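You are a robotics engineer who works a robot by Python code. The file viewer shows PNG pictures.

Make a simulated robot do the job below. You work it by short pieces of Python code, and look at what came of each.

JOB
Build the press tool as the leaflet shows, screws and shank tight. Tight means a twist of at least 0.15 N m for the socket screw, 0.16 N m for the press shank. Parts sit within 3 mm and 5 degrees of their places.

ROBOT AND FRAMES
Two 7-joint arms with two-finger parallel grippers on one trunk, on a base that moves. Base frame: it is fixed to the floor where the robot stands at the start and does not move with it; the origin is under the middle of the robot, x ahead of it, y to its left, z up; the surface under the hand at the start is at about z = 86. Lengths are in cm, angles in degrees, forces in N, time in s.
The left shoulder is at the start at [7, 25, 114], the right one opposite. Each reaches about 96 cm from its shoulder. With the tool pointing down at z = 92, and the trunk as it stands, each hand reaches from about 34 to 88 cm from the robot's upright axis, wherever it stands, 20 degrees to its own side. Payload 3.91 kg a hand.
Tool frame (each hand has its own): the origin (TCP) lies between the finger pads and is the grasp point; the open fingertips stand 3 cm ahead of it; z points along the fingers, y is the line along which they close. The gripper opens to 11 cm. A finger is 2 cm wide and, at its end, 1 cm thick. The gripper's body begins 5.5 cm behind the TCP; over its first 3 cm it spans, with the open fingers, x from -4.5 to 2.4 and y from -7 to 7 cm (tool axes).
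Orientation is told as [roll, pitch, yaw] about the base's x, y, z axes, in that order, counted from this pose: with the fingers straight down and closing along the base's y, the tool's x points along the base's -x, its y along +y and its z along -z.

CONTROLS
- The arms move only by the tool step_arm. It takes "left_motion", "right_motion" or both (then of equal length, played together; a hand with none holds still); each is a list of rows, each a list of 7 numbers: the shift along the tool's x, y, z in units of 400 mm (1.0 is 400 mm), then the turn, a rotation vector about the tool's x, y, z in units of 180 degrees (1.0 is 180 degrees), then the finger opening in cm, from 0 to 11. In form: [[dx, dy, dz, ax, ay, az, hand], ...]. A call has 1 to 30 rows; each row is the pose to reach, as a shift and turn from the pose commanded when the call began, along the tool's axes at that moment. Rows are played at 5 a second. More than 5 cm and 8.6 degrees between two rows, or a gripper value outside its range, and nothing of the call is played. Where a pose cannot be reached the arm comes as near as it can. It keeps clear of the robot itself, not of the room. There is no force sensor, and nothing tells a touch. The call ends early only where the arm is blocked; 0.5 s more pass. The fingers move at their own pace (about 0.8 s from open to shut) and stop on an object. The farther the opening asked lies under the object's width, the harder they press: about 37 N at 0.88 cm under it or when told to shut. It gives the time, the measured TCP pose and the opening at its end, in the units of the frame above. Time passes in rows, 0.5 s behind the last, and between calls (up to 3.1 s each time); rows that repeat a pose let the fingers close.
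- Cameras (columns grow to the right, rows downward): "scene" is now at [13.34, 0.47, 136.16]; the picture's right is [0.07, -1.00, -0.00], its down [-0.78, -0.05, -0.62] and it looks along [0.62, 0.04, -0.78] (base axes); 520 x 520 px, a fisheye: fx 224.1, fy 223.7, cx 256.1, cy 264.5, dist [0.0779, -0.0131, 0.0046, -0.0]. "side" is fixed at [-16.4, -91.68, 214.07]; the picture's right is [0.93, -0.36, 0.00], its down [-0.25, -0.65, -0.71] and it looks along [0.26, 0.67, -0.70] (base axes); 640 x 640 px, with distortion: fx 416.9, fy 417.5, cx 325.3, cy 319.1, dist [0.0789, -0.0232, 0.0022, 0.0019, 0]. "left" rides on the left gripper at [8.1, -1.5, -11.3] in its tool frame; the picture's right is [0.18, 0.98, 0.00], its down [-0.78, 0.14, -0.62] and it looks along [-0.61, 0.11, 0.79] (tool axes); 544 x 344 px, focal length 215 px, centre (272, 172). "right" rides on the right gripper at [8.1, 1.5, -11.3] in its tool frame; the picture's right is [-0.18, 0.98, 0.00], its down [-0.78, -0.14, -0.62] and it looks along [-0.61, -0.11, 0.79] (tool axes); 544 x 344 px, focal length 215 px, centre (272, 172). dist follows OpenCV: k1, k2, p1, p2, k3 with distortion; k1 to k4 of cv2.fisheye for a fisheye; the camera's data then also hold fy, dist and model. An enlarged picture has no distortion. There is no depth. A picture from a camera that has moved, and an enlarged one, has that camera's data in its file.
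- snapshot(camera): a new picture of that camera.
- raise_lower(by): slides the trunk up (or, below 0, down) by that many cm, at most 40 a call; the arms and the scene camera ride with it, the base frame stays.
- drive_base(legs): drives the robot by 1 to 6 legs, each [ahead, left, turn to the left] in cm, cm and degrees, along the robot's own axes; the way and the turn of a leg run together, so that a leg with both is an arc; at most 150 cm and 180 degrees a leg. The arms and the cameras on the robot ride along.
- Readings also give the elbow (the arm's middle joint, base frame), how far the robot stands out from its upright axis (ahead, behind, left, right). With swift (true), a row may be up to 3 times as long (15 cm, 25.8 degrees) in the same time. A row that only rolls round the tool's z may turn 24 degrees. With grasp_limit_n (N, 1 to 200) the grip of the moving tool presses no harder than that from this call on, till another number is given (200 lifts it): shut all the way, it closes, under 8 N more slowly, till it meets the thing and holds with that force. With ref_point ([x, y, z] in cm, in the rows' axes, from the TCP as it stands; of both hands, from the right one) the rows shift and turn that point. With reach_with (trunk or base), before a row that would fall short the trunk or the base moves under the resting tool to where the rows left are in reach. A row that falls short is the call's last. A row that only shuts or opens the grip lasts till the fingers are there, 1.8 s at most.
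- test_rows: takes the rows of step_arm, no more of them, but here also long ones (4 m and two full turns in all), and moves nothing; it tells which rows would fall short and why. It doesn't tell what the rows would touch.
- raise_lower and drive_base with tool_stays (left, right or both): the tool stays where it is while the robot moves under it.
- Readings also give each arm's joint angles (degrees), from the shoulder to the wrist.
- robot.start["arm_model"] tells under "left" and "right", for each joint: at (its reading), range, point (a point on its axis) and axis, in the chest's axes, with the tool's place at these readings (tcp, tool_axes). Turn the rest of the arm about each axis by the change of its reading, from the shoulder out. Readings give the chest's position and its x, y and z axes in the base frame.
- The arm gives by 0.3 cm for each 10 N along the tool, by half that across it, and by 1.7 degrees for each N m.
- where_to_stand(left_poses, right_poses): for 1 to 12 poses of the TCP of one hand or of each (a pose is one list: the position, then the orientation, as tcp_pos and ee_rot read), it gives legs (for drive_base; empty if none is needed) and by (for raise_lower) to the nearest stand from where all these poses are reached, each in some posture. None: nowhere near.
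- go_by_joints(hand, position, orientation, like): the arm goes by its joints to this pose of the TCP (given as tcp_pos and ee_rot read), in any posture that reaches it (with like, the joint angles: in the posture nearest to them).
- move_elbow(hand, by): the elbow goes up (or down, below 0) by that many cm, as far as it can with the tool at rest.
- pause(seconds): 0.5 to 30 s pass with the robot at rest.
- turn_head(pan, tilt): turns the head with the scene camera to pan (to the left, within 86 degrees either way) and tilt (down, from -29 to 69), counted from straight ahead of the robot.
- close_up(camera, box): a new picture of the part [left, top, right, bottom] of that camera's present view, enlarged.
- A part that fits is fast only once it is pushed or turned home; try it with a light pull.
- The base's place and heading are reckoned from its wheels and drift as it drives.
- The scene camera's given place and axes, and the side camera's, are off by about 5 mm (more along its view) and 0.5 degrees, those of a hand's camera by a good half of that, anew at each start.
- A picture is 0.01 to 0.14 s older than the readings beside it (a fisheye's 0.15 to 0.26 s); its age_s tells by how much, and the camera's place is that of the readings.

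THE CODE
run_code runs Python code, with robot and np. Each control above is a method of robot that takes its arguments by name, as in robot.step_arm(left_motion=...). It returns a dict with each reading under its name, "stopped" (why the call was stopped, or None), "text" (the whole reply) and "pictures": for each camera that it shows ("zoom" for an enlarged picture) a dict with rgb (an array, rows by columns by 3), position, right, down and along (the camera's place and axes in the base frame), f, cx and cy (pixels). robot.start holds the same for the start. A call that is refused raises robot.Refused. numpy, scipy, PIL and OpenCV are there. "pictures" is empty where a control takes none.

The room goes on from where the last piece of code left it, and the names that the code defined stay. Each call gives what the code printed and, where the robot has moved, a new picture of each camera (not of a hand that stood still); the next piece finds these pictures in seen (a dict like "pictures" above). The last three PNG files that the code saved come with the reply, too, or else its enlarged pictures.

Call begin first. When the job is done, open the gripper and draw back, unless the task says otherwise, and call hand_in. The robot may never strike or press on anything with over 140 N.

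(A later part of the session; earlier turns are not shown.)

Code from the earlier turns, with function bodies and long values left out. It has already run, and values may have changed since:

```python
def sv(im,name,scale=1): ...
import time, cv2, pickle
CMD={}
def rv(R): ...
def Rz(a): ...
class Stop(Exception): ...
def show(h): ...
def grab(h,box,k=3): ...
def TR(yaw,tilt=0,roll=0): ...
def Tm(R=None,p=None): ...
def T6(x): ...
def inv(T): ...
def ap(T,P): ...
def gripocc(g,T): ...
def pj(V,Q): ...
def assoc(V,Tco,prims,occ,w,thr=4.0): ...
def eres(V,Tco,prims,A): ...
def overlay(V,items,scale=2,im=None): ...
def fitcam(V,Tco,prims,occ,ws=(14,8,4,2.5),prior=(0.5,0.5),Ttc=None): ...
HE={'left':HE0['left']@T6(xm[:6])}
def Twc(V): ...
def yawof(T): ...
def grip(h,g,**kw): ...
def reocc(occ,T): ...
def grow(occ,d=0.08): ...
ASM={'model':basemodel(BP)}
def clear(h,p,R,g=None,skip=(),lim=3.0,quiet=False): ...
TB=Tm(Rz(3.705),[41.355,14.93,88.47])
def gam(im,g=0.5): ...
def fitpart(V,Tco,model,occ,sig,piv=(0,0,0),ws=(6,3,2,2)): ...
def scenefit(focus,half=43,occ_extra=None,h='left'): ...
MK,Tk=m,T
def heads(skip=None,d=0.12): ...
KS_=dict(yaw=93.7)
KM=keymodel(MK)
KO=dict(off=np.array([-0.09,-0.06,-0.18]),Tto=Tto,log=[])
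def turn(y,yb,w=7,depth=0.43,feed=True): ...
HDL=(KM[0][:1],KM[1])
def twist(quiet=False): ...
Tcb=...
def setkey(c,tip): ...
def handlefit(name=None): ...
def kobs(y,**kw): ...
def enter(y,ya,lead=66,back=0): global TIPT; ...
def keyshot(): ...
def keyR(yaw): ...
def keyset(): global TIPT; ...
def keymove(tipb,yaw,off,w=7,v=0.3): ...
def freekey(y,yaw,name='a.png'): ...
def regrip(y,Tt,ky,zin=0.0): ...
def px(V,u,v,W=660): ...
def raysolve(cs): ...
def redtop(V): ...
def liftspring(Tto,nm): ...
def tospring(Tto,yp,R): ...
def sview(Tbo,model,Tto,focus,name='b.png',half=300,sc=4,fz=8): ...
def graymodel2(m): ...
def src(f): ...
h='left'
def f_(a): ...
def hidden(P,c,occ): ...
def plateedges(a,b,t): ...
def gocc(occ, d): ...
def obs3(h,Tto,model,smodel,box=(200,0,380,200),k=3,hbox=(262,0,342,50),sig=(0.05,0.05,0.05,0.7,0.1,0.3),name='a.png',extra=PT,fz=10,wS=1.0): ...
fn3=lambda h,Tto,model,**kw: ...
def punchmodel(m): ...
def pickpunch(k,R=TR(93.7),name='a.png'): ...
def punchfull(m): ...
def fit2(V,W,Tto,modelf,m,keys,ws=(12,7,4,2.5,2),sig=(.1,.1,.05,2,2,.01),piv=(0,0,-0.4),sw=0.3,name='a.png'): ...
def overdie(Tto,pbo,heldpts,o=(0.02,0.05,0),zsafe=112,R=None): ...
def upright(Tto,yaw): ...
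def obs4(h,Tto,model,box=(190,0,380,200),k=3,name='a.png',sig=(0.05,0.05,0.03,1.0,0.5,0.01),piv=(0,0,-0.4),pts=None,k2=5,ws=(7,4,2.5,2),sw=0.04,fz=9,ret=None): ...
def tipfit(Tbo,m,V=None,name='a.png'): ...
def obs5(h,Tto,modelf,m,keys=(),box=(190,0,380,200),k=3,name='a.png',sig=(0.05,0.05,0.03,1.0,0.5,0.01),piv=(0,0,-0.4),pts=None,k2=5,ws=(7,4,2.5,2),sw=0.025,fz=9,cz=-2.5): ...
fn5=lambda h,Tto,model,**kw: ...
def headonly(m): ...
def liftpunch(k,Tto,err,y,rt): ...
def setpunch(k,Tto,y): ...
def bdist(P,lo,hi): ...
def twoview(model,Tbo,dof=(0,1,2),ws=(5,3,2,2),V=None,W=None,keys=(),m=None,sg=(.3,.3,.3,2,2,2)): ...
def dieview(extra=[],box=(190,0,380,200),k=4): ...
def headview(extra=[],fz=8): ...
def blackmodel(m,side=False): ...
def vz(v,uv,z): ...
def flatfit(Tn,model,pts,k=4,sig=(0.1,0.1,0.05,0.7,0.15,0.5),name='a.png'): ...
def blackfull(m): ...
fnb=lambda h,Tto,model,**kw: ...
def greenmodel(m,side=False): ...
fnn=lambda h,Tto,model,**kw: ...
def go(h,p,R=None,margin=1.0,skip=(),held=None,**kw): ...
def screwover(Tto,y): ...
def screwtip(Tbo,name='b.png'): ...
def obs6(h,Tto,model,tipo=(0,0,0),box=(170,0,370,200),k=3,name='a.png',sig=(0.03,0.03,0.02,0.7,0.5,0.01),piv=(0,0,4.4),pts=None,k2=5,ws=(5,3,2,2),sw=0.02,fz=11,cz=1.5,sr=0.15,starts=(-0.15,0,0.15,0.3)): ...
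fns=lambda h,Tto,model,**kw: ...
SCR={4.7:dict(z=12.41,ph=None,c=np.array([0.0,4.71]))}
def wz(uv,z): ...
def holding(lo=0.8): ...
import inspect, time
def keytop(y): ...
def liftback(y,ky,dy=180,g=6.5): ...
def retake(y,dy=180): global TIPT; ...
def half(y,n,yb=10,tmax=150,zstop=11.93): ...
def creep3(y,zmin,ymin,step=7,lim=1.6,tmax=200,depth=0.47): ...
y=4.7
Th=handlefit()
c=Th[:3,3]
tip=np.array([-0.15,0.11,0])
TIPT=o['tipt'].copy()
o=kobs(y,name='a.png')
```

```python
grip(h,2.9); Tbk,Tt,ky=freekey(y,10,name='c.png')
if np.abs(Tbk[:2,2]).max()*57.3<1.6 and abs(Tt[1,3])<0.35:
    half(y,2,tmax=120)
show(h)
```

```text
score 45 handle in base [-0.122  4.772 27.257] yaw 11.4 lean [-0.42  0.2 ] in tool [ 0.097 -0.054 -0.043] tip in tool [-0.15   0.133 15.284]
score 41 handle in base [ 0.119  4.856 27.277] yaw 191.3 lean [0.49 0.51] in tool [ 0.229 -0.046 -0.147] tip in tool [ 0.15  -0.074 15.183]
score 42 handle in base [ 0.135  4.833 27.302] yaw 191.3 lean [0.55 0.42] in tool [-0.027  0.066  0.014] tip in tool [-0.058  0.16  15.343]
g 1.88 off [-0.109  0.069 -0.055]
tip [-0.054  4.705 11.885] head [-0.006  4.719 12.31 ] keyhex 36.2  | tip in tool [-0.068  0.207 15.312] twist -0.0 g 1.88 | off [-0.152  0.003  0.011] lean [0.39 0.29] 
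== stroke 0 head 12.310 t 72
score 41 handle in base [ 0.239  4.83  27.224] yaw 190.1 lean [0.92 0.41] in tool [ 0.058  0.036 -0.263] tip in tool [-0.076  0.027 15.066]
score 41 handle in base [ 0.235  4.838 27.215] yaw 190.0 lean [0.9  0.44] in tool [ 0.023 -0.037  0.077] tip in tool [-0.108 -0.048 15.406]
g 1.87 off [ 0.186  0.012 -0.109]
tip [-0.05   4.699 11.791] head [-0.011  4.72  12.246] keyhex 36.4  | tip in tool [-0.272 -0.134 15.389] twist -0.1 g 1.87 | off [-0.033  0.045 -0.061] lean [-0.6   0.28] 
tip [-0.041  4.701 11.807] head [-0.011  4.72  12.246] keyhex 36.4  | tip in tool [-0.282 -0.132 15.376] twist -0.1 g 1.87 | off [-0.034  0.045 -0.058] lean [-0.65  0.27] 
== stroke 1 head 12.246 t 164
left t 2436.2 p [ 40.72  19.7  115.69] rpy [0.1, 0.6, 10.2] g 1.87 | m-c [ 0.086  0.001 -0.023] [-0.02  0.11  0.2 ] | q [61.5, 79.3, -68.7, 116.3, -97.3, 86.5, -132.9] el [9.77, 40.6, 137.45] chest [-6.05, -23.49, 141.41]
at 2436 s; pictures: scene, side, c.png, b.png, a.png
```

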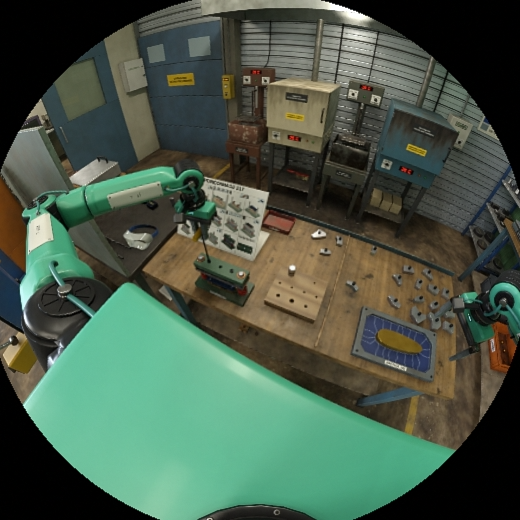

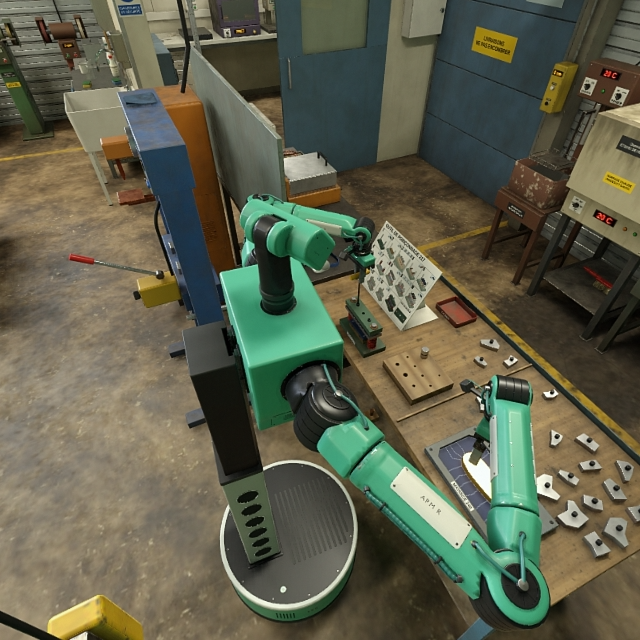

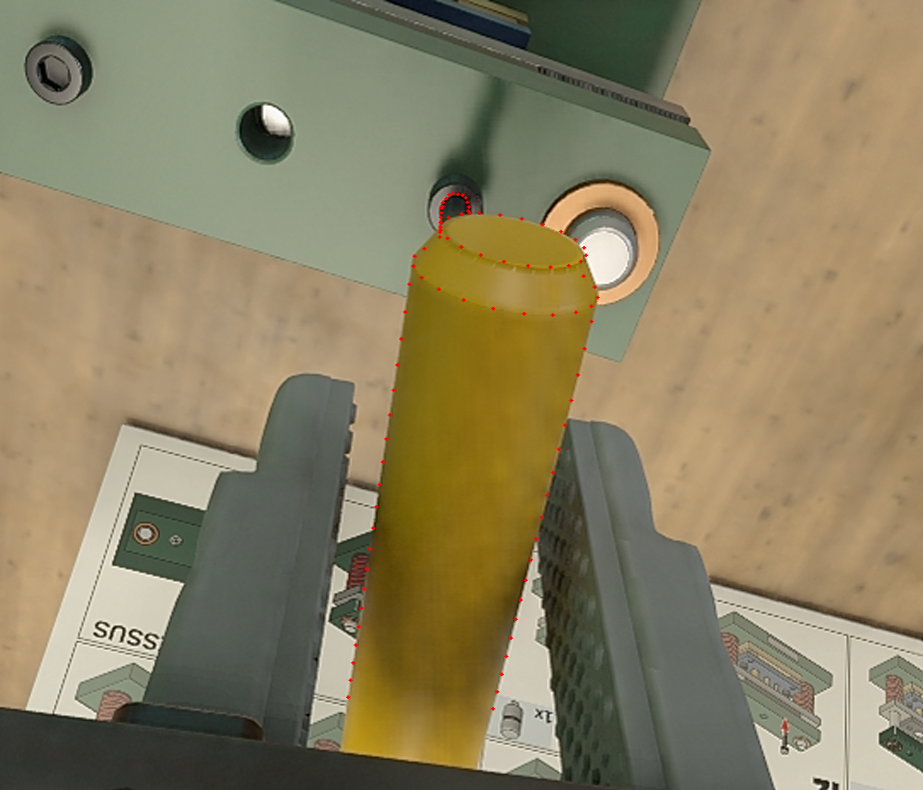

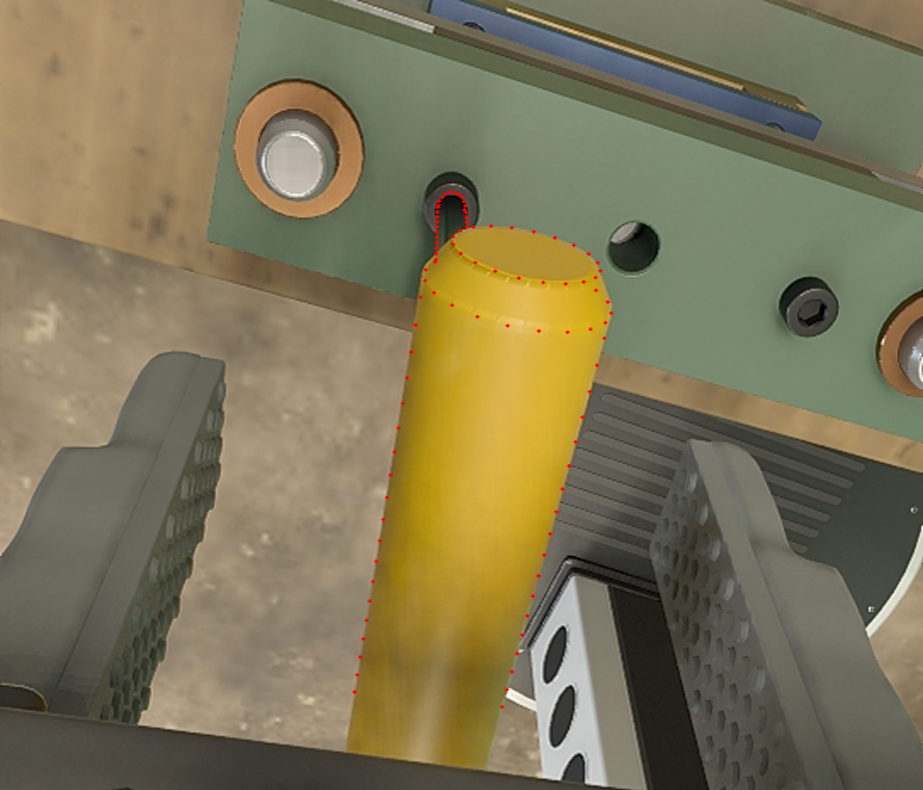

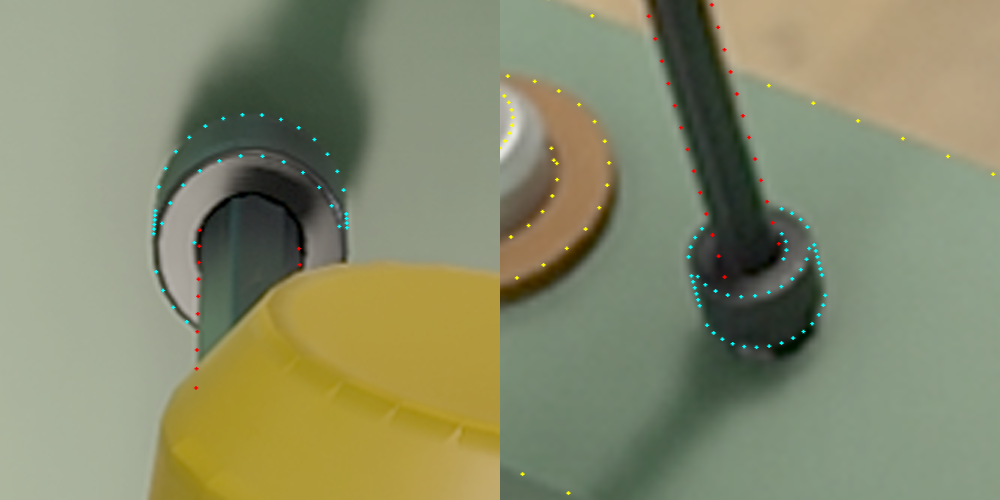

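```python
half(y,3,tmax=200); show(h)
```

```text
score 39 handle in base [ 0.067  4.81  27.153] yaw 190.3 lean [0.29 0.34] in tool [-0.027 -0.077 -0.434] tip in tool [-0.037 -0.046 14.896]
score 40 handle in base [ 0.063  4.799 27.162] yaw 190.3 lean [0.28 0.3 ] in tool [-0.016  0.002 -0.03 ] tip in tool [-0.014  0.027 15.3  ]
g 1.88 off [ 0.053 -0.01  -0.384]
tip [-0.031  4.713 11.884] head [-0.01   4.721 12.187] keyhex 36.0  | tip in tool [ 0.008 -0.039 15.327] twist -0.1 g 1.88 | off [ 0.044  0.051 -0.137] lean [0.05 0.33] 
== stroke 0 head 12.187 t 77
score 19 handle in base [-0.552  4.906 27.079] yaw 195.9 lean [-2.02  0.69] in tool [-0.546 -0.278 -0.183] tip in tool [ 0.048 -0.093 15.135]
score 18 handle in base [-0.653  4.895 27.07 ] yaw 195.0 lean [-2.4   0.65] in tool [-0.124  0.142 -0.01 ] tip in tool [-0.029  0.098 15.319]
g 1.9 off [-0.029  0.003 -0.127]
tip [ 0.071  4.715 11.659] head [-0.005  4.725 12.113] keyhex 36.4  | tip in tool [-0.144  0.054 15.299] twist -0.1 g 1.9 | off [-0.068  0.026 -0.092] lean [-0.08  0.53] 
tip [ 0.06   4.712 11.668] head [-0.005  4.725 12.114] keyhex 36.3  | tip in tool [-0.133  0.052 15.29 ] twist -0.1 g 1.9 | off [-0.069  0.026 -0.092] lean [0.03 0.55] 
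== stroke 1 head 12.114 t 185
score 26 handle in base [ 0.438  5.03  27.027] yaw 192.2 lean [1.66 1.14] in tool [ 0.474 -0.137 -0.202] tip in tool [ 0.092  0.017 15.123]
score 21 handle in base [-0.268  4.888 27.027] yaw 193.3 lean [-0.98  0.61] in tool [-0.76   0.017  0.031] tip in tool [-0.057  0.001 15.345]
score 27 handle in base [ 0.455  4.998 27.018] yaw 192.9 lean [1.72 1.02] in tool [0.699 0.026 0.027] tip in tool [ 0.071 -0.017 15.344]
g 1.89 off [-0.103 -0.018 -0.102]
tip [-0.142  4.87  11.531] head [-0.006  4.709 12.039] keyhex 36.6  | tip in tool [ 0.174  0.124 15.383] twist 0.5 g 1.89 | off [-0.122 -0.003 -0.066] lean [ 0.56 -0.13] 
tip [-0.168  4.912 11.522] head [-0.007  4.717 12.036] keyhex 36.6  | tip in tool [ 0.194  0.176 15.394] twist 0.6 g 1.89 | off [-0.121 -0.009 -0.064] lean [ 0.63 -0.31] 
== stroke 2 head 12.036 t 293
CHECK
left t 2505.5 p [ 41.69  19.87 115.4 ] rpy [-0.2, 2.8, 9.8] g 1.89 | m-c [ 0.102  0.018 -0.03 ] [-0.26  0.41 -0.19] | q [58.1, 77.1, -64.1, 113.2, -96.3, 89.5, -134.9] el [10.88, 39.66, 136.14] chest [-6.08, -23.64, 141.14]
at 2505 s; pictures: scene, left, side, b.png, a.png
```

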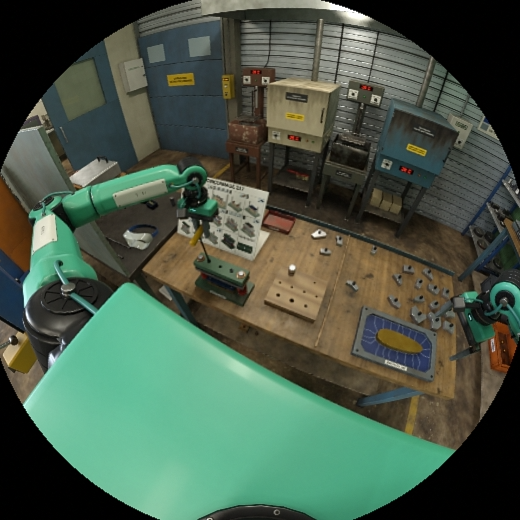

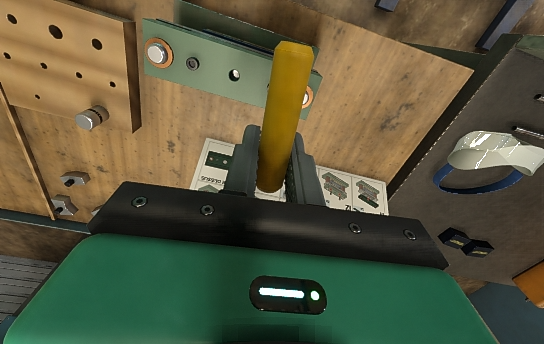

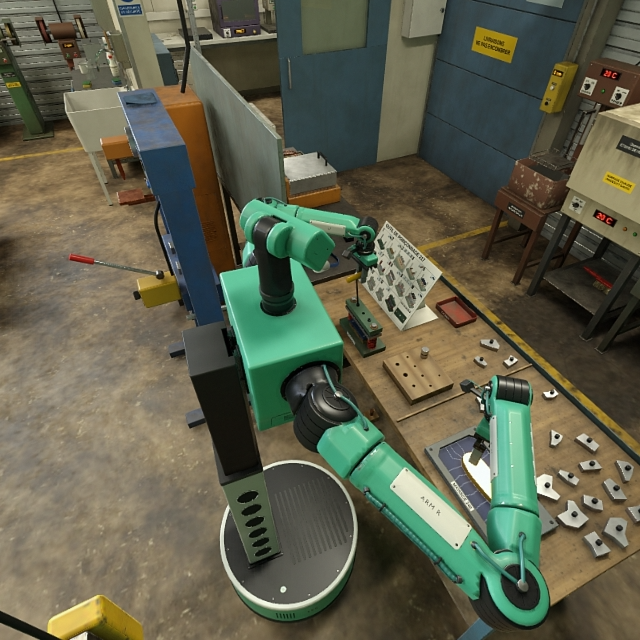

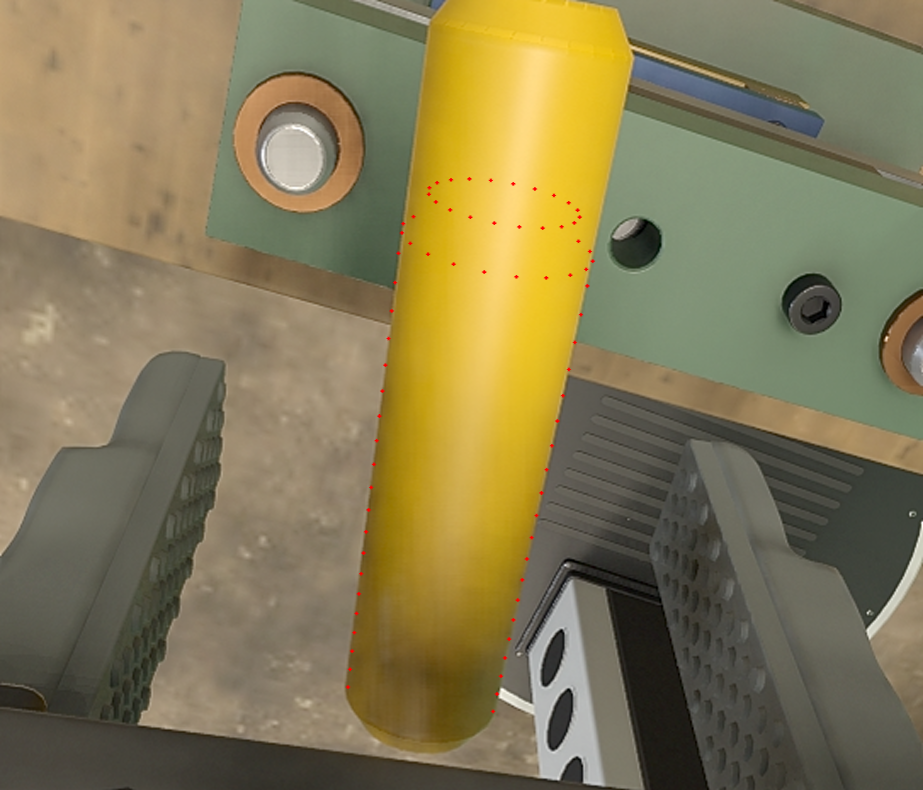

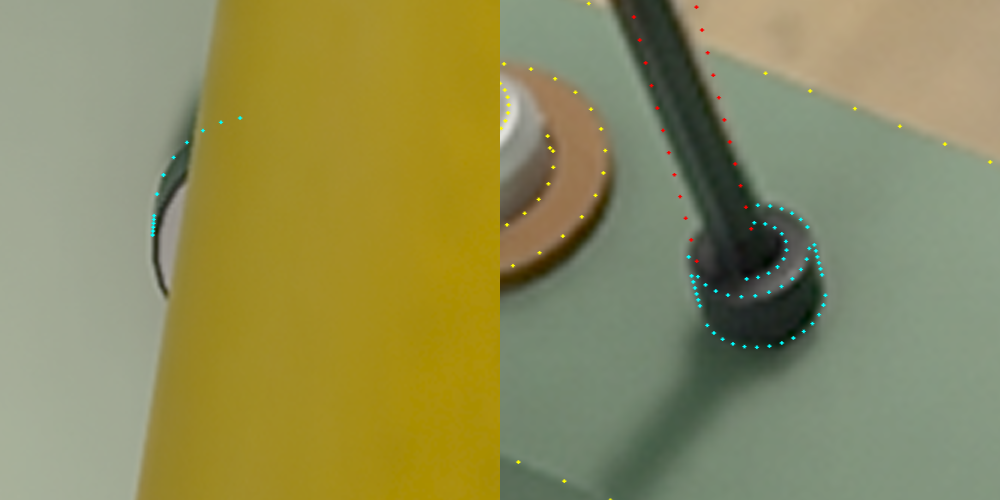

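```python
V=grab(h,(190,20,370,205),3); bm=ASM['model']
best=[]
for a in (4,7,10,13):
    # key leaning about its tip towards the tool's +x
    Tbk=Tm(p=[*SCR[y]['c'],SCR[y]['z']-0.35])@Tm(Rz(10-yawof(TB)))@T6([0,0,0,0,-a,0])@Tm(p=[0,0,15.33])
    if a==4: Tcb,e2,n2,_=fitcam(V,inv(Twc(V))@TB,bm[0],bm[1]+heads()+grow(reocc(KM[1],inv(Tbk@Tm(p=[-1.5,0,0]))),1.6),ws=(8,4,2),prior=(0.3,0.05),Ttc=HE[h]); print(e2,n2)
    Tcp,e,n,x=fitpart(V,Tcb@Tbk,HDL,[],(0.03,0.03,0.2,4,4,5),piv=(0,0,-15.33),ws=(20,14,8,4,2))
    A=assoc(V,Tcp,HDL[0],HDL[1]+gripocc(V['g'],HE[h]@Tcp),2,3); sc=(np.exp(-(eres(V,Tcp,HDL[0],A)/0.6)**2)*A['wt']).sum()
    Tb=inv(Tcb)@Tcp; Tt=HE[h]@Tcp
    print(a,'score %.0f'%sc,Tb[:3,3],'lean',(Tb[:2,2]*57.3).round(1),'tip',ap(Tb,[0,0,-15.33]),'in tool',Tt[:3,3],ap(Tt,[0,0,-15.33])); best.append((sc,Tcp))
Tcp=max(best,key=lambda b:b[0])[1]; Tbk=inv(Tcb)@Tcp; Tt=HE[h]@Tcp
sv(overlay(dict(V,rgb=gam(V['rgb'],0.7)),[(Tcp,KM[0],KM[1]+gripocc(V['g'],Tt))],1.7),'a.png')
W=scenefit([0,3,14],occ_extra=heads()+grow(reocc(KM[1],inv(Tbk)),0.6))
sv(overlay(dict(W,rgb=gam(W['rgb'],0.7)),[(W['Tsb']@Tbk,KM[0],KM[1])],2),'b.png')
```

```text
0.4033039467511394 91
4 score 37 [-1.329  4.647 26.843] lean [-5.  -0.3] tip [ 0.002  4.718 11.571] in tool [ 2.133 -0.025  0.053] [ 0.069 -0.019 15.243]
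7 score 40 [-1.677  4.609 26.835] lean [-6.3 -0.4] tip [ 0.008  4.718 11.599] in tool [ 2.482 -0.027  0.077] [ 0.064 -0.019 15.215]
10 score 31 [-2.09   4.562 26.807] lean [-7.8 -0.6] tip [ 0.006  4.718 11.621] in tool [ 2.897 -0.031  0.126] [ 0.068 -0.02  15.193]
13 score 26 [-3.491  4.429 26.56 ] lean [-13.1  -1.1] tip [ 0.003  4.718 11.637] in tool [ 4.29  -0.015  0.439] [ 0.071 -0.02  15.177]
scene base 0.29/710
at 2505 s; pictures: a.png, b.png
```

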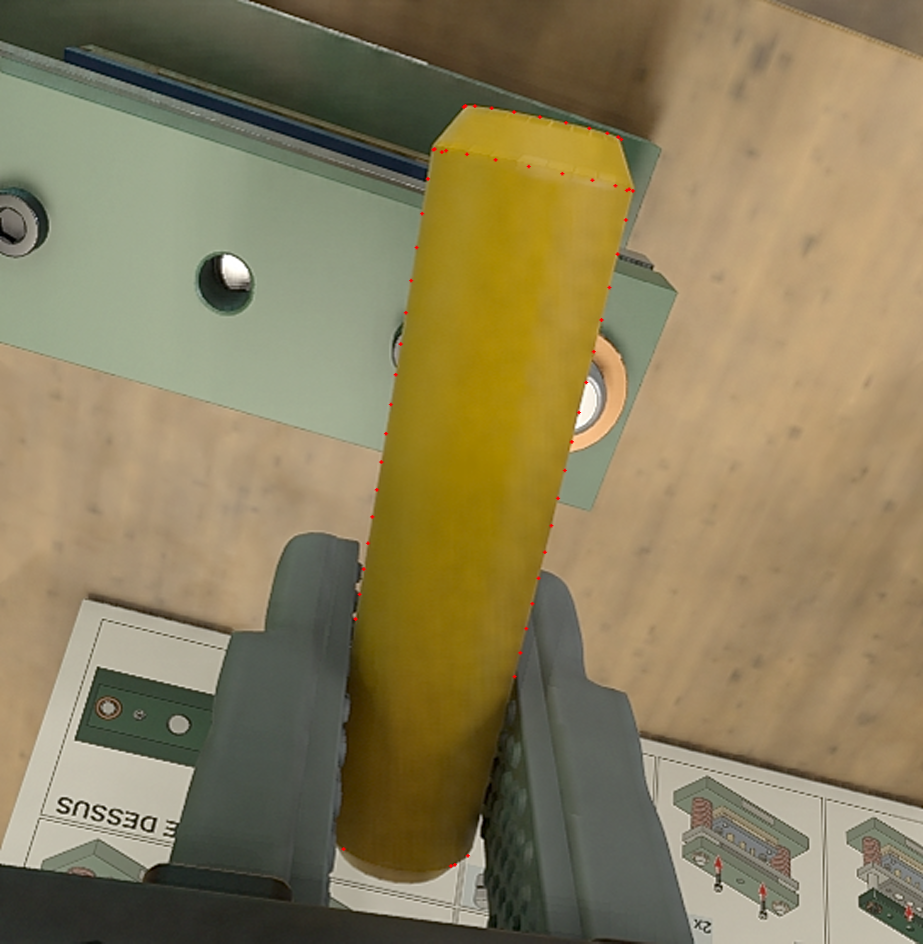

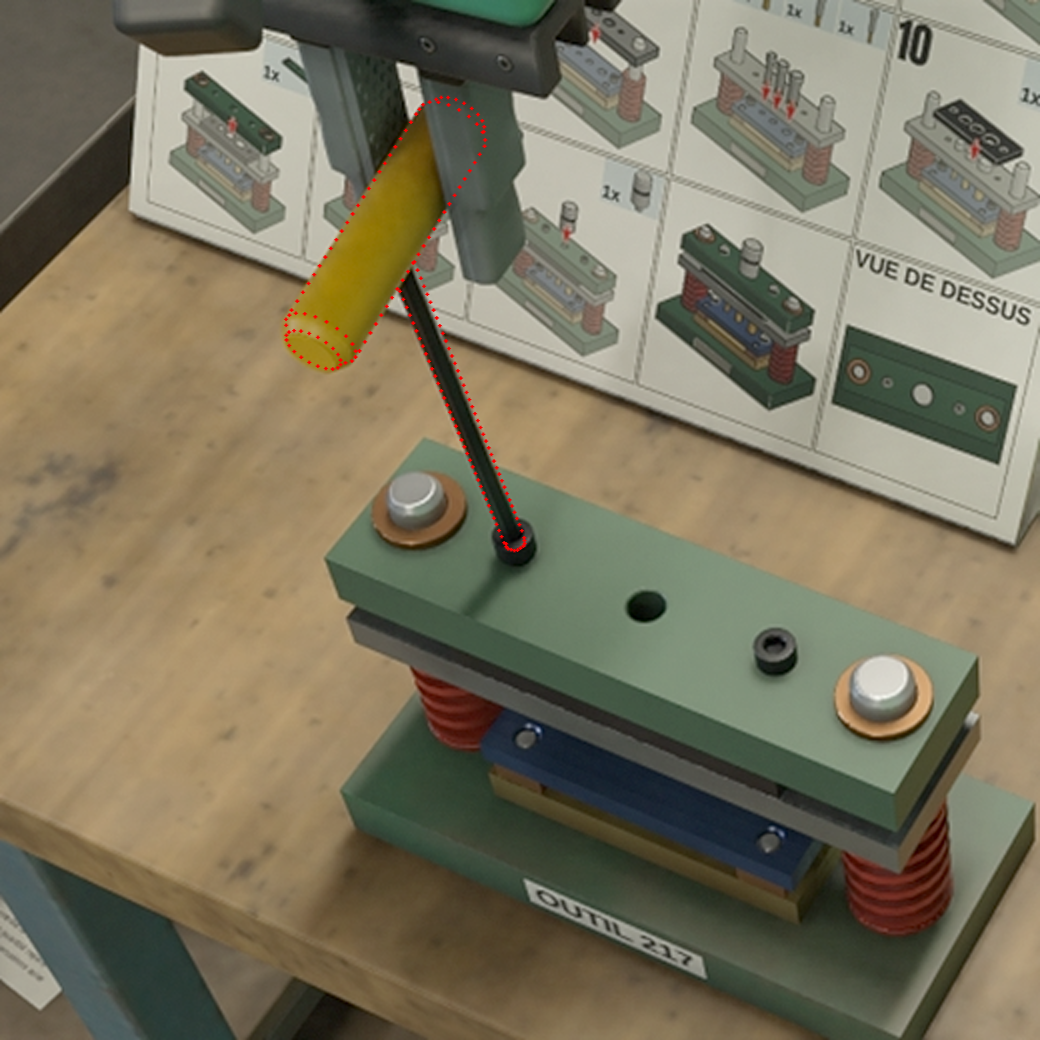

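```python
KO['Tto']=Tt.copy(); keyset(); SCR[y]['c']=np.array([-0.008,4.72]); SCR[y]['z']=12.05
KO['off']=ap(TB,[*SCR[y]['c'],11.6])-(CMD[h][0]+CMD[h][1]@TIPT); print(KO['off'],TIPT)
KS_['yaw']=10
print(rv(CMD[h][1]@keyR(10).T))
keymove([*SCR[y]['c'],11.53],10,KO['off'],w=2.5); show(h)
o=kobs(y,name='a.png')
```

```text
[-0.117 -0.022 -0.16 ] [ 0.064 -0.019 15.215]
[ 1.193 -6.62  -0.173]
left t 2508.0 p [ 43.27  20.13 115.23] rpy [-0.2, 9.3, 10.0] g 1.89 | m-c [-0.065 -0.042  0.056] [-0.21  0.19 -0.14] | q [61.8, 72.8, -66.8, 106.2, -92.5, 95.1, -137.3] el [13.78, 38.86, 135.37] chest [-6.0, -23.5, 141.08]
tip [ 0.019  4.813 11.645] head [ 0.001  4.719 12.026] keyhex 36.1  | tip in tool [ 0.047  0.041 15.251] twist -0.2 g 1.89 | off [-0.097  0.011 -0.007] lean [ 0.18 -0.01]
at 2508 s; pictures: scene, left, side, a.png
```

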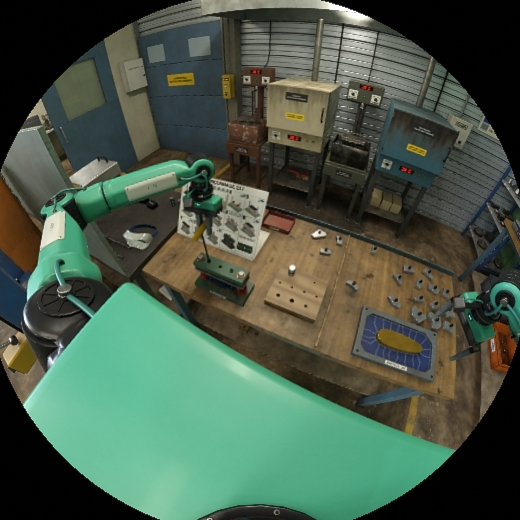

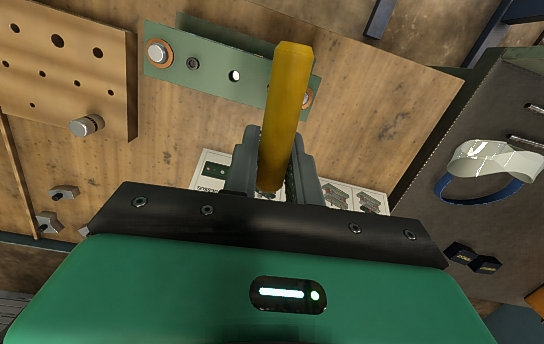

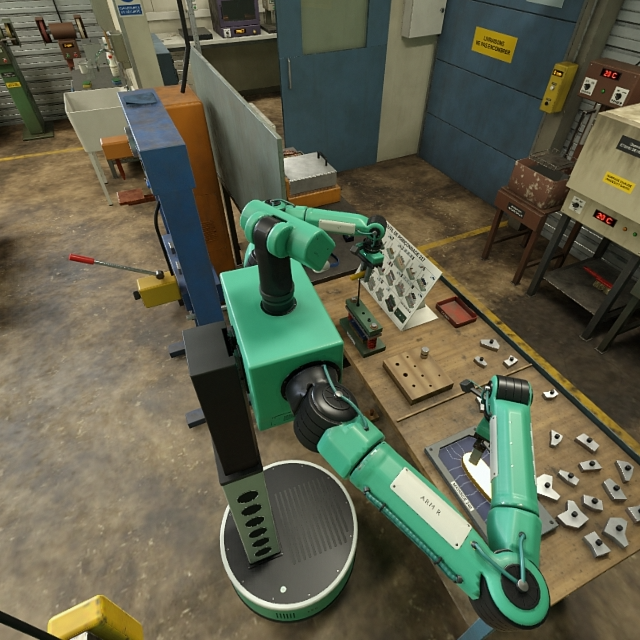

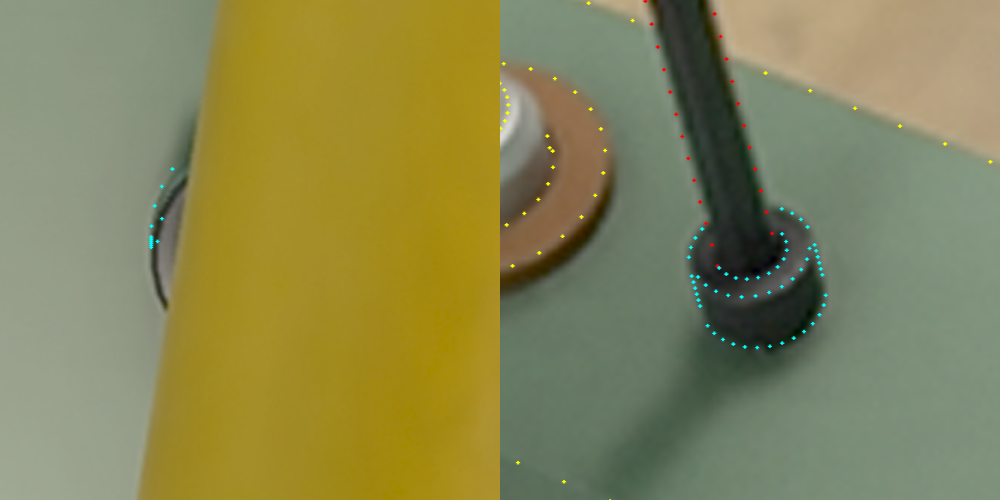

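```python
def freekey(y,yaw,name='a.png'):
    """the key standing free in the socket: its pose in the base frame and in the tool"""
    V=grab(h,(190,20,370,205),3); Tb0=Tm(Rz(yaw-yawof(TB)),[*SCR[y]['c'],SCR[y]['z']-0.46+15.33]); bm=ASM['model']
    Tcb,e2,n2,_=fitcam(V,inv(Twc(V))@TB,bm[0],bm[1]+heads()+grow(reocc(KM[1],inv(Tb0)),1.3),ws=(8,4,2),prior=(0.3,0.05),Ttc=HE[h]); best=None
    S1=[(a,b) for a in (0,-1.7,1.7) for b in (0,-1.7,1.7)]; S2=[(a,b) for b in (-9,-6.5,-4,4,6.5,9) for a in (0,-3,3)]+[(a,b) for a in (-8,-5,5,8) for b in (0,-3,3)]
    for SS in (S1,S2):
        for a,b in SS:
            Tcp,e,n,x=fitpart(V,Tcb@Tb0@Tm(p=[0,0,-15.33])@T6([0,0,0,a,b,0])@Tm(p=[0,0,15.33]),HDL,[],(0.02,0.02,0.05,3,3,5),piv=(0,0,-15.33),ws=(14,8,4,2))
            A=assoc(V,Tcp,HDL[0],HDL[1]+gripocc(V['g'],HE[h]@Tcp),2,3); sc=(np.exp(-(eres(V,Tcp,HDL[0],A)/0.6)**2)*A['wt']).sum()
            if best is None or sc>best[0]: best=(sc,Tcp)
            if sc>39.5: break
        if best[0]>35: break
    Tcp=best[1]; Tbk=inv(Tcb)@Tcp; Tt=HE[h]@Tcp; ky=np.degrees(np.arctan2(Tbk[1,0],Tbk[0,0]))+yawof(TB); ky=yaw+(ky-yaw+180)%360-180
    print('score %.0f'%best[0],'handle in base',Tbk[:3,3],'yaw %.1f'%ky,'lean',(Tbk[:2,2]*57.3).round(2),'in tool',Tt[:3,3],'tip in tool',ap(Tt,[0,0,-15.33]))
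    if name or best[0]<32: sv(overlay(dict(V,rgb=gam(V['rgb'],0.7)),[(Tcp,KM[0],KM[1]+gripocc(V['g'],Tt))],1.5),name or 'a.png')
    if best[0]<32: raise Stop('poor key fit')
    return Tbk,Tt,ky
SCR[y]['z']=12.04; SCR[y]['c']=np.array([-0.008,4.72])
keymove([*SCR[y]['c'],11.37],10,KO['off'],v=0.08); o=kobs(y,name='c.png'); SCR[y]['z']=12.04; SCR[y]['c']=np.array([-0.008,4.72])
grip(h,2.9); Tbk,Tt,ky=freekey(y,10); show(h)
```

```text
tip [ 0.078  4.862 11.619] head [ 0.     4.715 12.01 ] keyhex 36.1  | tip in tool [ 0.038  0.085 15.258] twist -0.2 g 1.89 | off [-0.041  0.019  0.136] lean [ 0.45 -0.23] 
score 30 handle in base [ 0.443  4.598 26.871] yaw 10.8 lean [ 1.69 -0.46] in tool [ 2.366 -0.241 -0.455] tip in tool [ 0.239 -0.04  14.726]
Traceback (most recent call last):
  File "code286", line 20, in <module>
    grip(h,2.9); Tbk,Tt,ky=freekey(y,10); show(h)
                           ~~~~~~~^^^^^^
  File "code286", line 16, in freekey
    if best[0]<32: raise Stop('poor key fit')
                   ^^^^^^^^^^^^^^^^^^^^^^^^^^
Stop: poor key fit
at 2511 s; pictures: scene, left, side, c.png, a.png
```

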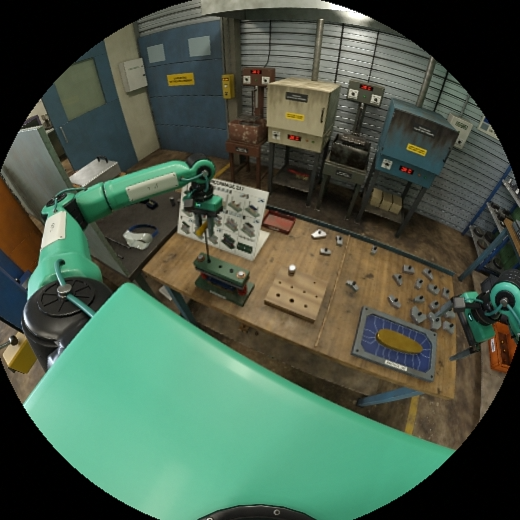

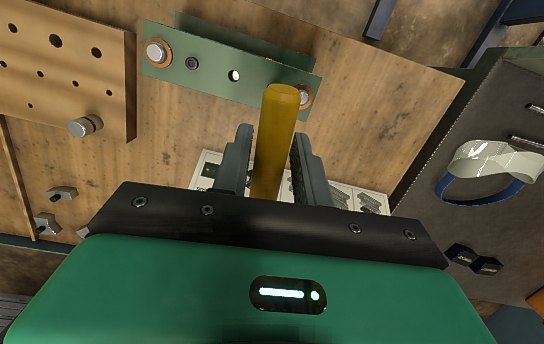

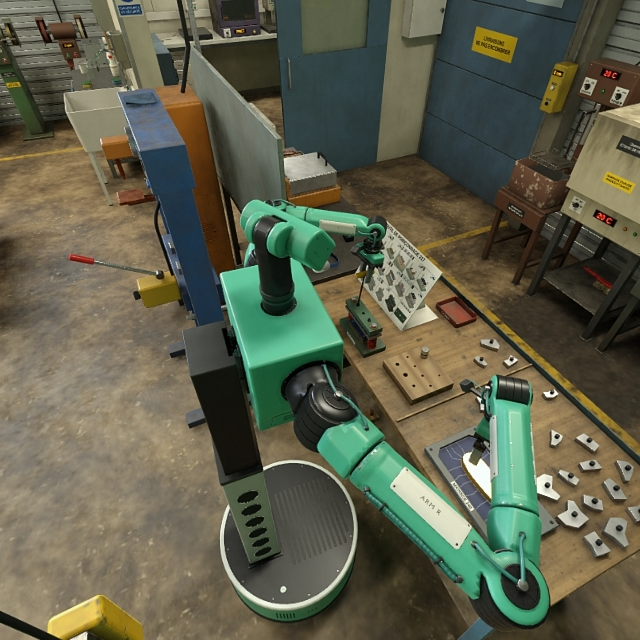

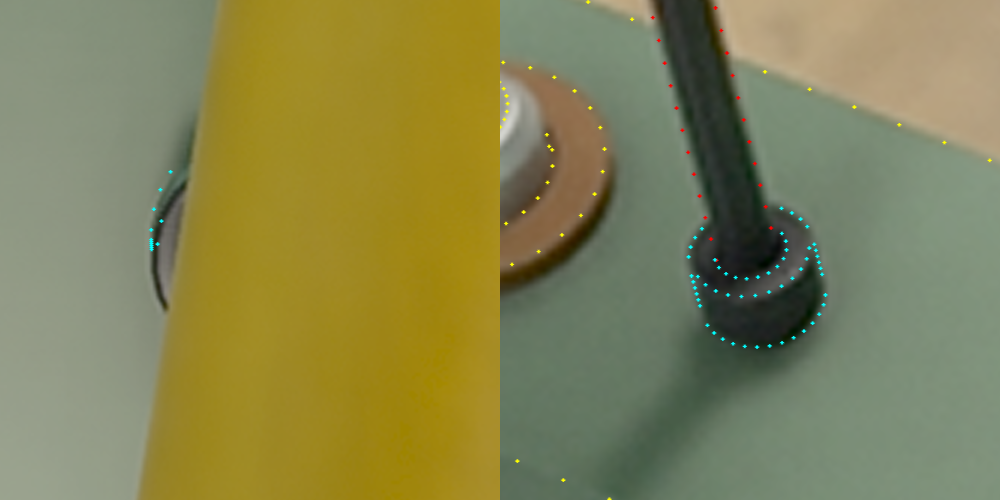

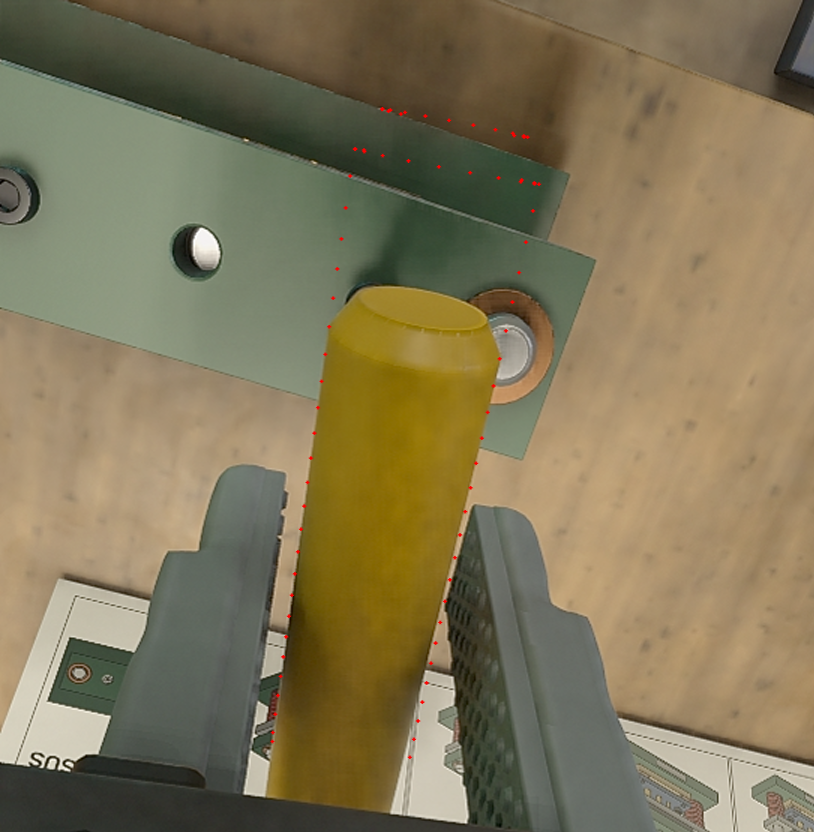

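```python
def freekey(y,yaw,name='a.png'):
    """the key standing free in the socket: its pose in the base frame and in the tool"""
    V=grab(h,(190,20,370,205),3); Tb0=Tm(Rz(yaw-yawof(TB)),[*SCR[y]['c'],SCR[y]['z']-0.46+15.33]); bm=ASM['model']
    Tcb,e2,n2,_=fitcam(V,inv(Twc(V))@TB,bm[0],bm[1]+heads()+grow(reocc(KM[1],inv(Tb0)),1.3),ws=(8,4,2),prior=(0.3,0.05),Ttc=HE[h])
    P=lambda T,a,b,c=0:T@Tm(p=[0,0,-15.33])@T6([0,0,0,a,b,c])@Tm(p=[0,0,15.33])
    def score(T,w=2,s=0.6):
        A=assoc(V,T,HDL[0],HDL[1]+gripocc(V['g'],HE[h]@T),w,3); return (np.exp(-(eres(V,T,HDL[0],A)/s)**2)*A['wt']).sum()
    def fit(T):
        T=fitpart(V,T,HDL,[],(0.02,0.02,0.05,3,3,5),piv=(0,0,-15.33),ws=(14,8,4,2))[0]; return score(T),T
    # coarse start from the yellow outline of the handle
    im=V['rgb'][::3,::3].astype(float); M=((im[...,2]<0.5*im[...,1])&(im[...,1]>0.62*im[...,0])&(im[...,1]<0.97*im[...,0])&(im[...,0]>45)).astype(np.uint8)
    n,L,st,_=cv2.connectedComponentsWithStats(cv2.morphologyEx(M,cv2.MORPH_OPEN,np.ones((5,5),np.uint8))); M=(L==1+np.argmax(st[1:,4]))
    th=np.linspace(0,2*np.pi,16,endpoint=False); Q=np.array([[s*x,r*np.cos(t),r*np.sin(t)] for s in(-1,1) for x,r in((MK['a'],MK['re']),(MK['a']-MK['c'],MK['r'])) for t in th]); C=[]
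    for a in np.arange(-9,9.1,0.75):
        for b in np.arange(-11,11.1,0.75):
            T=P(Tcb@Tb0,a,b); I=np.zeros(M.shape,np.uint8); cv2.fillConvexPoly(I,cv2.convexHull((pj(V,ap(T,Q))/3).round().astype(np.int32)),1); I=I[:165]>0; m=M[:165]
            C.append(((I&m).sum()/max(1,(I|m).sum()),a,b))
    C.sort(reverse=True); best=max([fit(P(Tcb@Tb0,a,b)) for _,a,b in C[:4]],key=lambda t:t[0])
    if best[0]<37:
        C2=sorted([(score(P(best[1],0,b),5,2.0),b) for b in np.arange(-2,2.1,0.4)],reverse=True)
        best=max([best]+[fit(P(best[1],0,b)) for _,b in C2[:2]],key=lambda t:t[0])
    Tcp=best[1]; Tbk=inv(Tcb)@Tcp; Tt=HE[h]@Tcp; ky=np.degrees(np.arctan2(Tbk[1,0],Tbk[0,0]))+yawof(TB); ky=yaw+(ky-yaw+180)%360-180
    print('iou %.2f score %.0f'%(C[0][0],best[0]),'handle',Tbk[:3,3],'yaw %.1f'%ky,'lean',(Tbk[:2,2]*57.3).round(2),'in tool',Tt[:3,3],'tip in tool',ap(Tt,[0,0,-15.33]))
    if name or best[0]<32: sv(overlay(dict(V,rgb=gam(V['rgb'],0.7)),[(Tcp,KM[0],KM[1]+gripocc(V['g'],Tt))],1.5),name or 'a.png')
    if best[0]<32: raise Stop('poor key fit')
    return Tbk,Tt,ky
import cv2
t0=time.time(); Tbk,Tt,ky=freekey(y,10); print(time.time()-t0)
```

```text
iou 0.91 score 40 handle [ 2.152  4.807 26.563] yaw 10.9 lean [8.13 0.32] in tool [ 0.618 -0.218 -0.439] tip in tool [ 0.227 -0.038 14.885]
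9.184904336929321
at 2511 s; pictures: a.png
```

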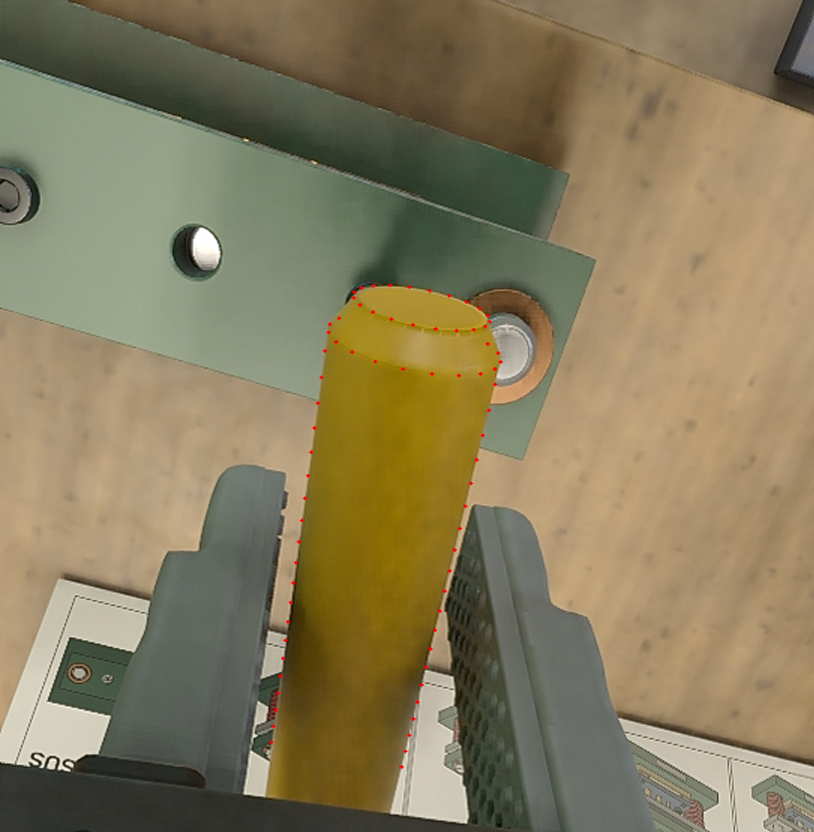

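```python
grip(h,3.8); regrip(y,Tt,ky); o=kobs(y,name='c.png'); TIPT=o['tipt'].copy(); keyset(); show(h)
for yw in (200,240,290): clear(h,keytop(y),TR(yw))
```

```text
iou 0.91 score 39 handle [ 1.76   4.695 26.678] yaw 10.6 lean [ 6.67 -0.09] in tool [ 0.405  0.    -0.032] tip in tool [ 0.081  0.076 15.294]
iou 0.93 score 39 handle [ 2.135  4.805 26.653] yaw 10.8 lean [8.04 0.31] in tool [-0.55   0.047  0.083] tip in tool [-0.19  -0.034 15.409]
g 1.88 off [-0.108 -0.046 -0.229]
tip [-0.048  4.73  11.666] head [-0.008  4.726 12.04 ] keyhex 37.1  | tip in tool [-0.14  -0.019 15.455] twist 0.0 g 1.88 | off [-0.097 -0.044 -0.117] lean [0.47 0.23] 
left t 2519.3 p [ 40.43  19.76 115.52] rpy [-0.2, -1.0, 10.8] g 1.88 | m-c [ 0.07   0.11  -0.179] [-0.31  0.29 -0.04] | q [59.1, 80.1, -66.2, 117.5, -98.2, 85.5, -131.9] el [9.29, 40.64, 137.51] chest [-6.03, -23.58, 141.08]
clear []
clear []
clear []
at 2519 s; pictures: scene, left, side, c.png
```

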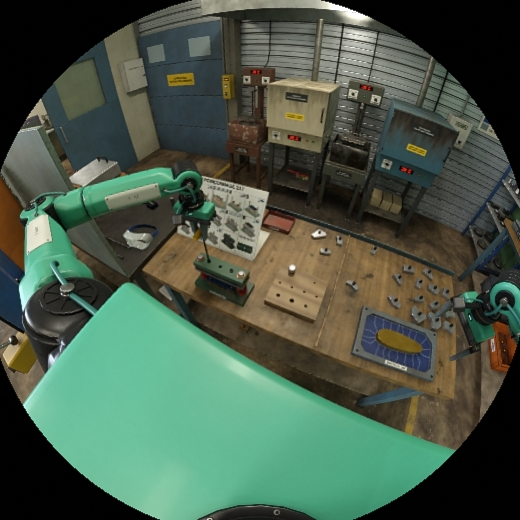

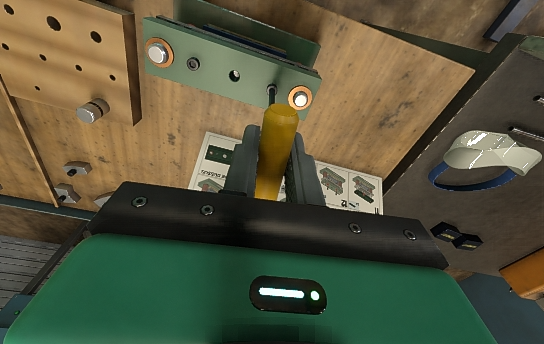

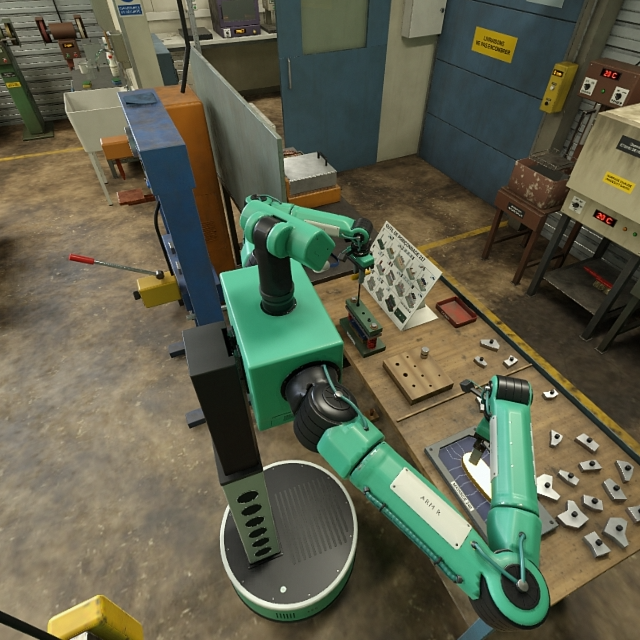

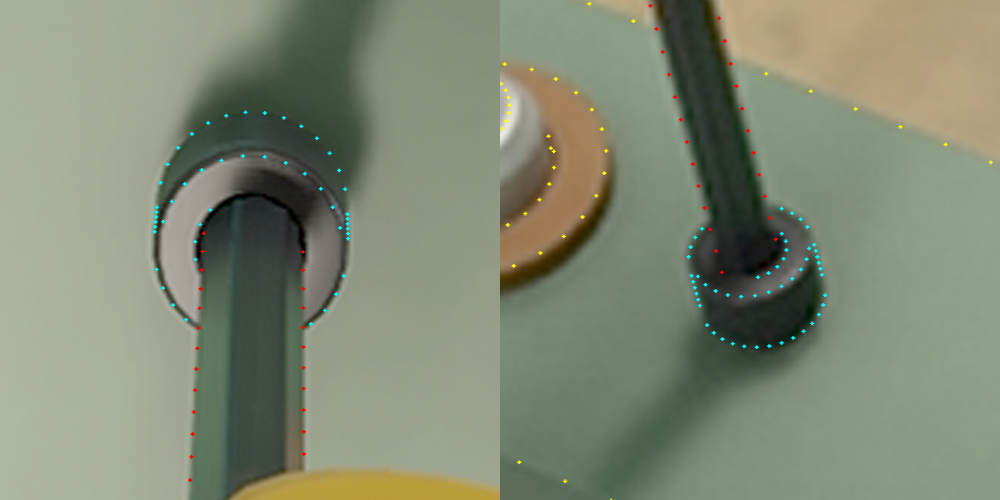

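```python
KO['off']=np.array([-0.1,-0.04,-0.13]); KO['Th']=KO['Tto'].copy(); twist()
turn(y,-10,w=4,depth=0.43)
try:
    enter(y,293,back=2.5,lead=30); twist()
    turn(y,-10,w=6,depth=0.43); o=kobs(y,name='a.png'); twist()
except Stop as e: print('STOP',e)
show(h)
```

```text
yaw 11 twist -0.07 (0.36/47) [-0.568 -0.035  0.112] g 1.88 lag -0.04
tip [ 0.009  4.821 12.208] head [ 0.013  4.718 12.022] keyhex 19.4  | tip in tool [-0.09  -0.025 15.471] twist 0.1 g 1.88 | off [-0.063  0.014 -0.244] lean [0.55 0.22] 
tip [ 0.011  4.816 12.192] head [ 0.012  4.718 12.015] keyhex 19.5  | tip in tool [-0.092 -0.026 15.49 ] twist 0.1 g 1.88 | off [-0.066  0.087 -0.28 ] lean [0.56 0.21] 
tip [ 0.016  4.634 12.343] head [ 0.011  4.717 12.025] keyhex 19.5  | tip in tool [-0.139 -0.021 15.435] twist 0.1 g 1.88 | off [-0.062 -0.001 -0.245] lean [0.44 0.37] 
tip [-0.002  4.721 11.765] head [-0.007  4.714 12.022] keyhex 49.1  | tip in tool [-0.136 -0.018 15.438] twist -0.1 g 1.88 | off [-0.062  0.013 -0.143] lean [ 0.39 -0.  ] 
yaw 263 twist -0.25 (0.31/48) [-0.556 -0.04   0.071] g 1.88 lag 0.03
tip [ 0.016  4.72  11.607] head [-0.008  4.722 11.953] keyhex 16.0  | tip in tool [-0.18  -0.01  15.469] twist -0.1 g 1.88 | off [-0.085  0.021 -0.103] lean [0.17 0.24] 
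yaw -10 twist -0.22 (0.29/48) [-0.569 -0.036  0.111] g 1.88 lag -0.07
left t 2552.6 p [ 40.39  19.77 115.55] rpy [-0.4, -1.2, -10.1] g 1.88 | m-c [ 0.054 -0.022 -0.089] [-0.29  0.36 -0.07] | q [58.9, 80.5, -66.1, 117.4, -97.8, 84.9, -153.3] el [8.9, 40.64, 137.54] chest [-5.98, -23.48, 141.02]
at 2553 s; pictures: scene, left, side, c.png, a.png
```

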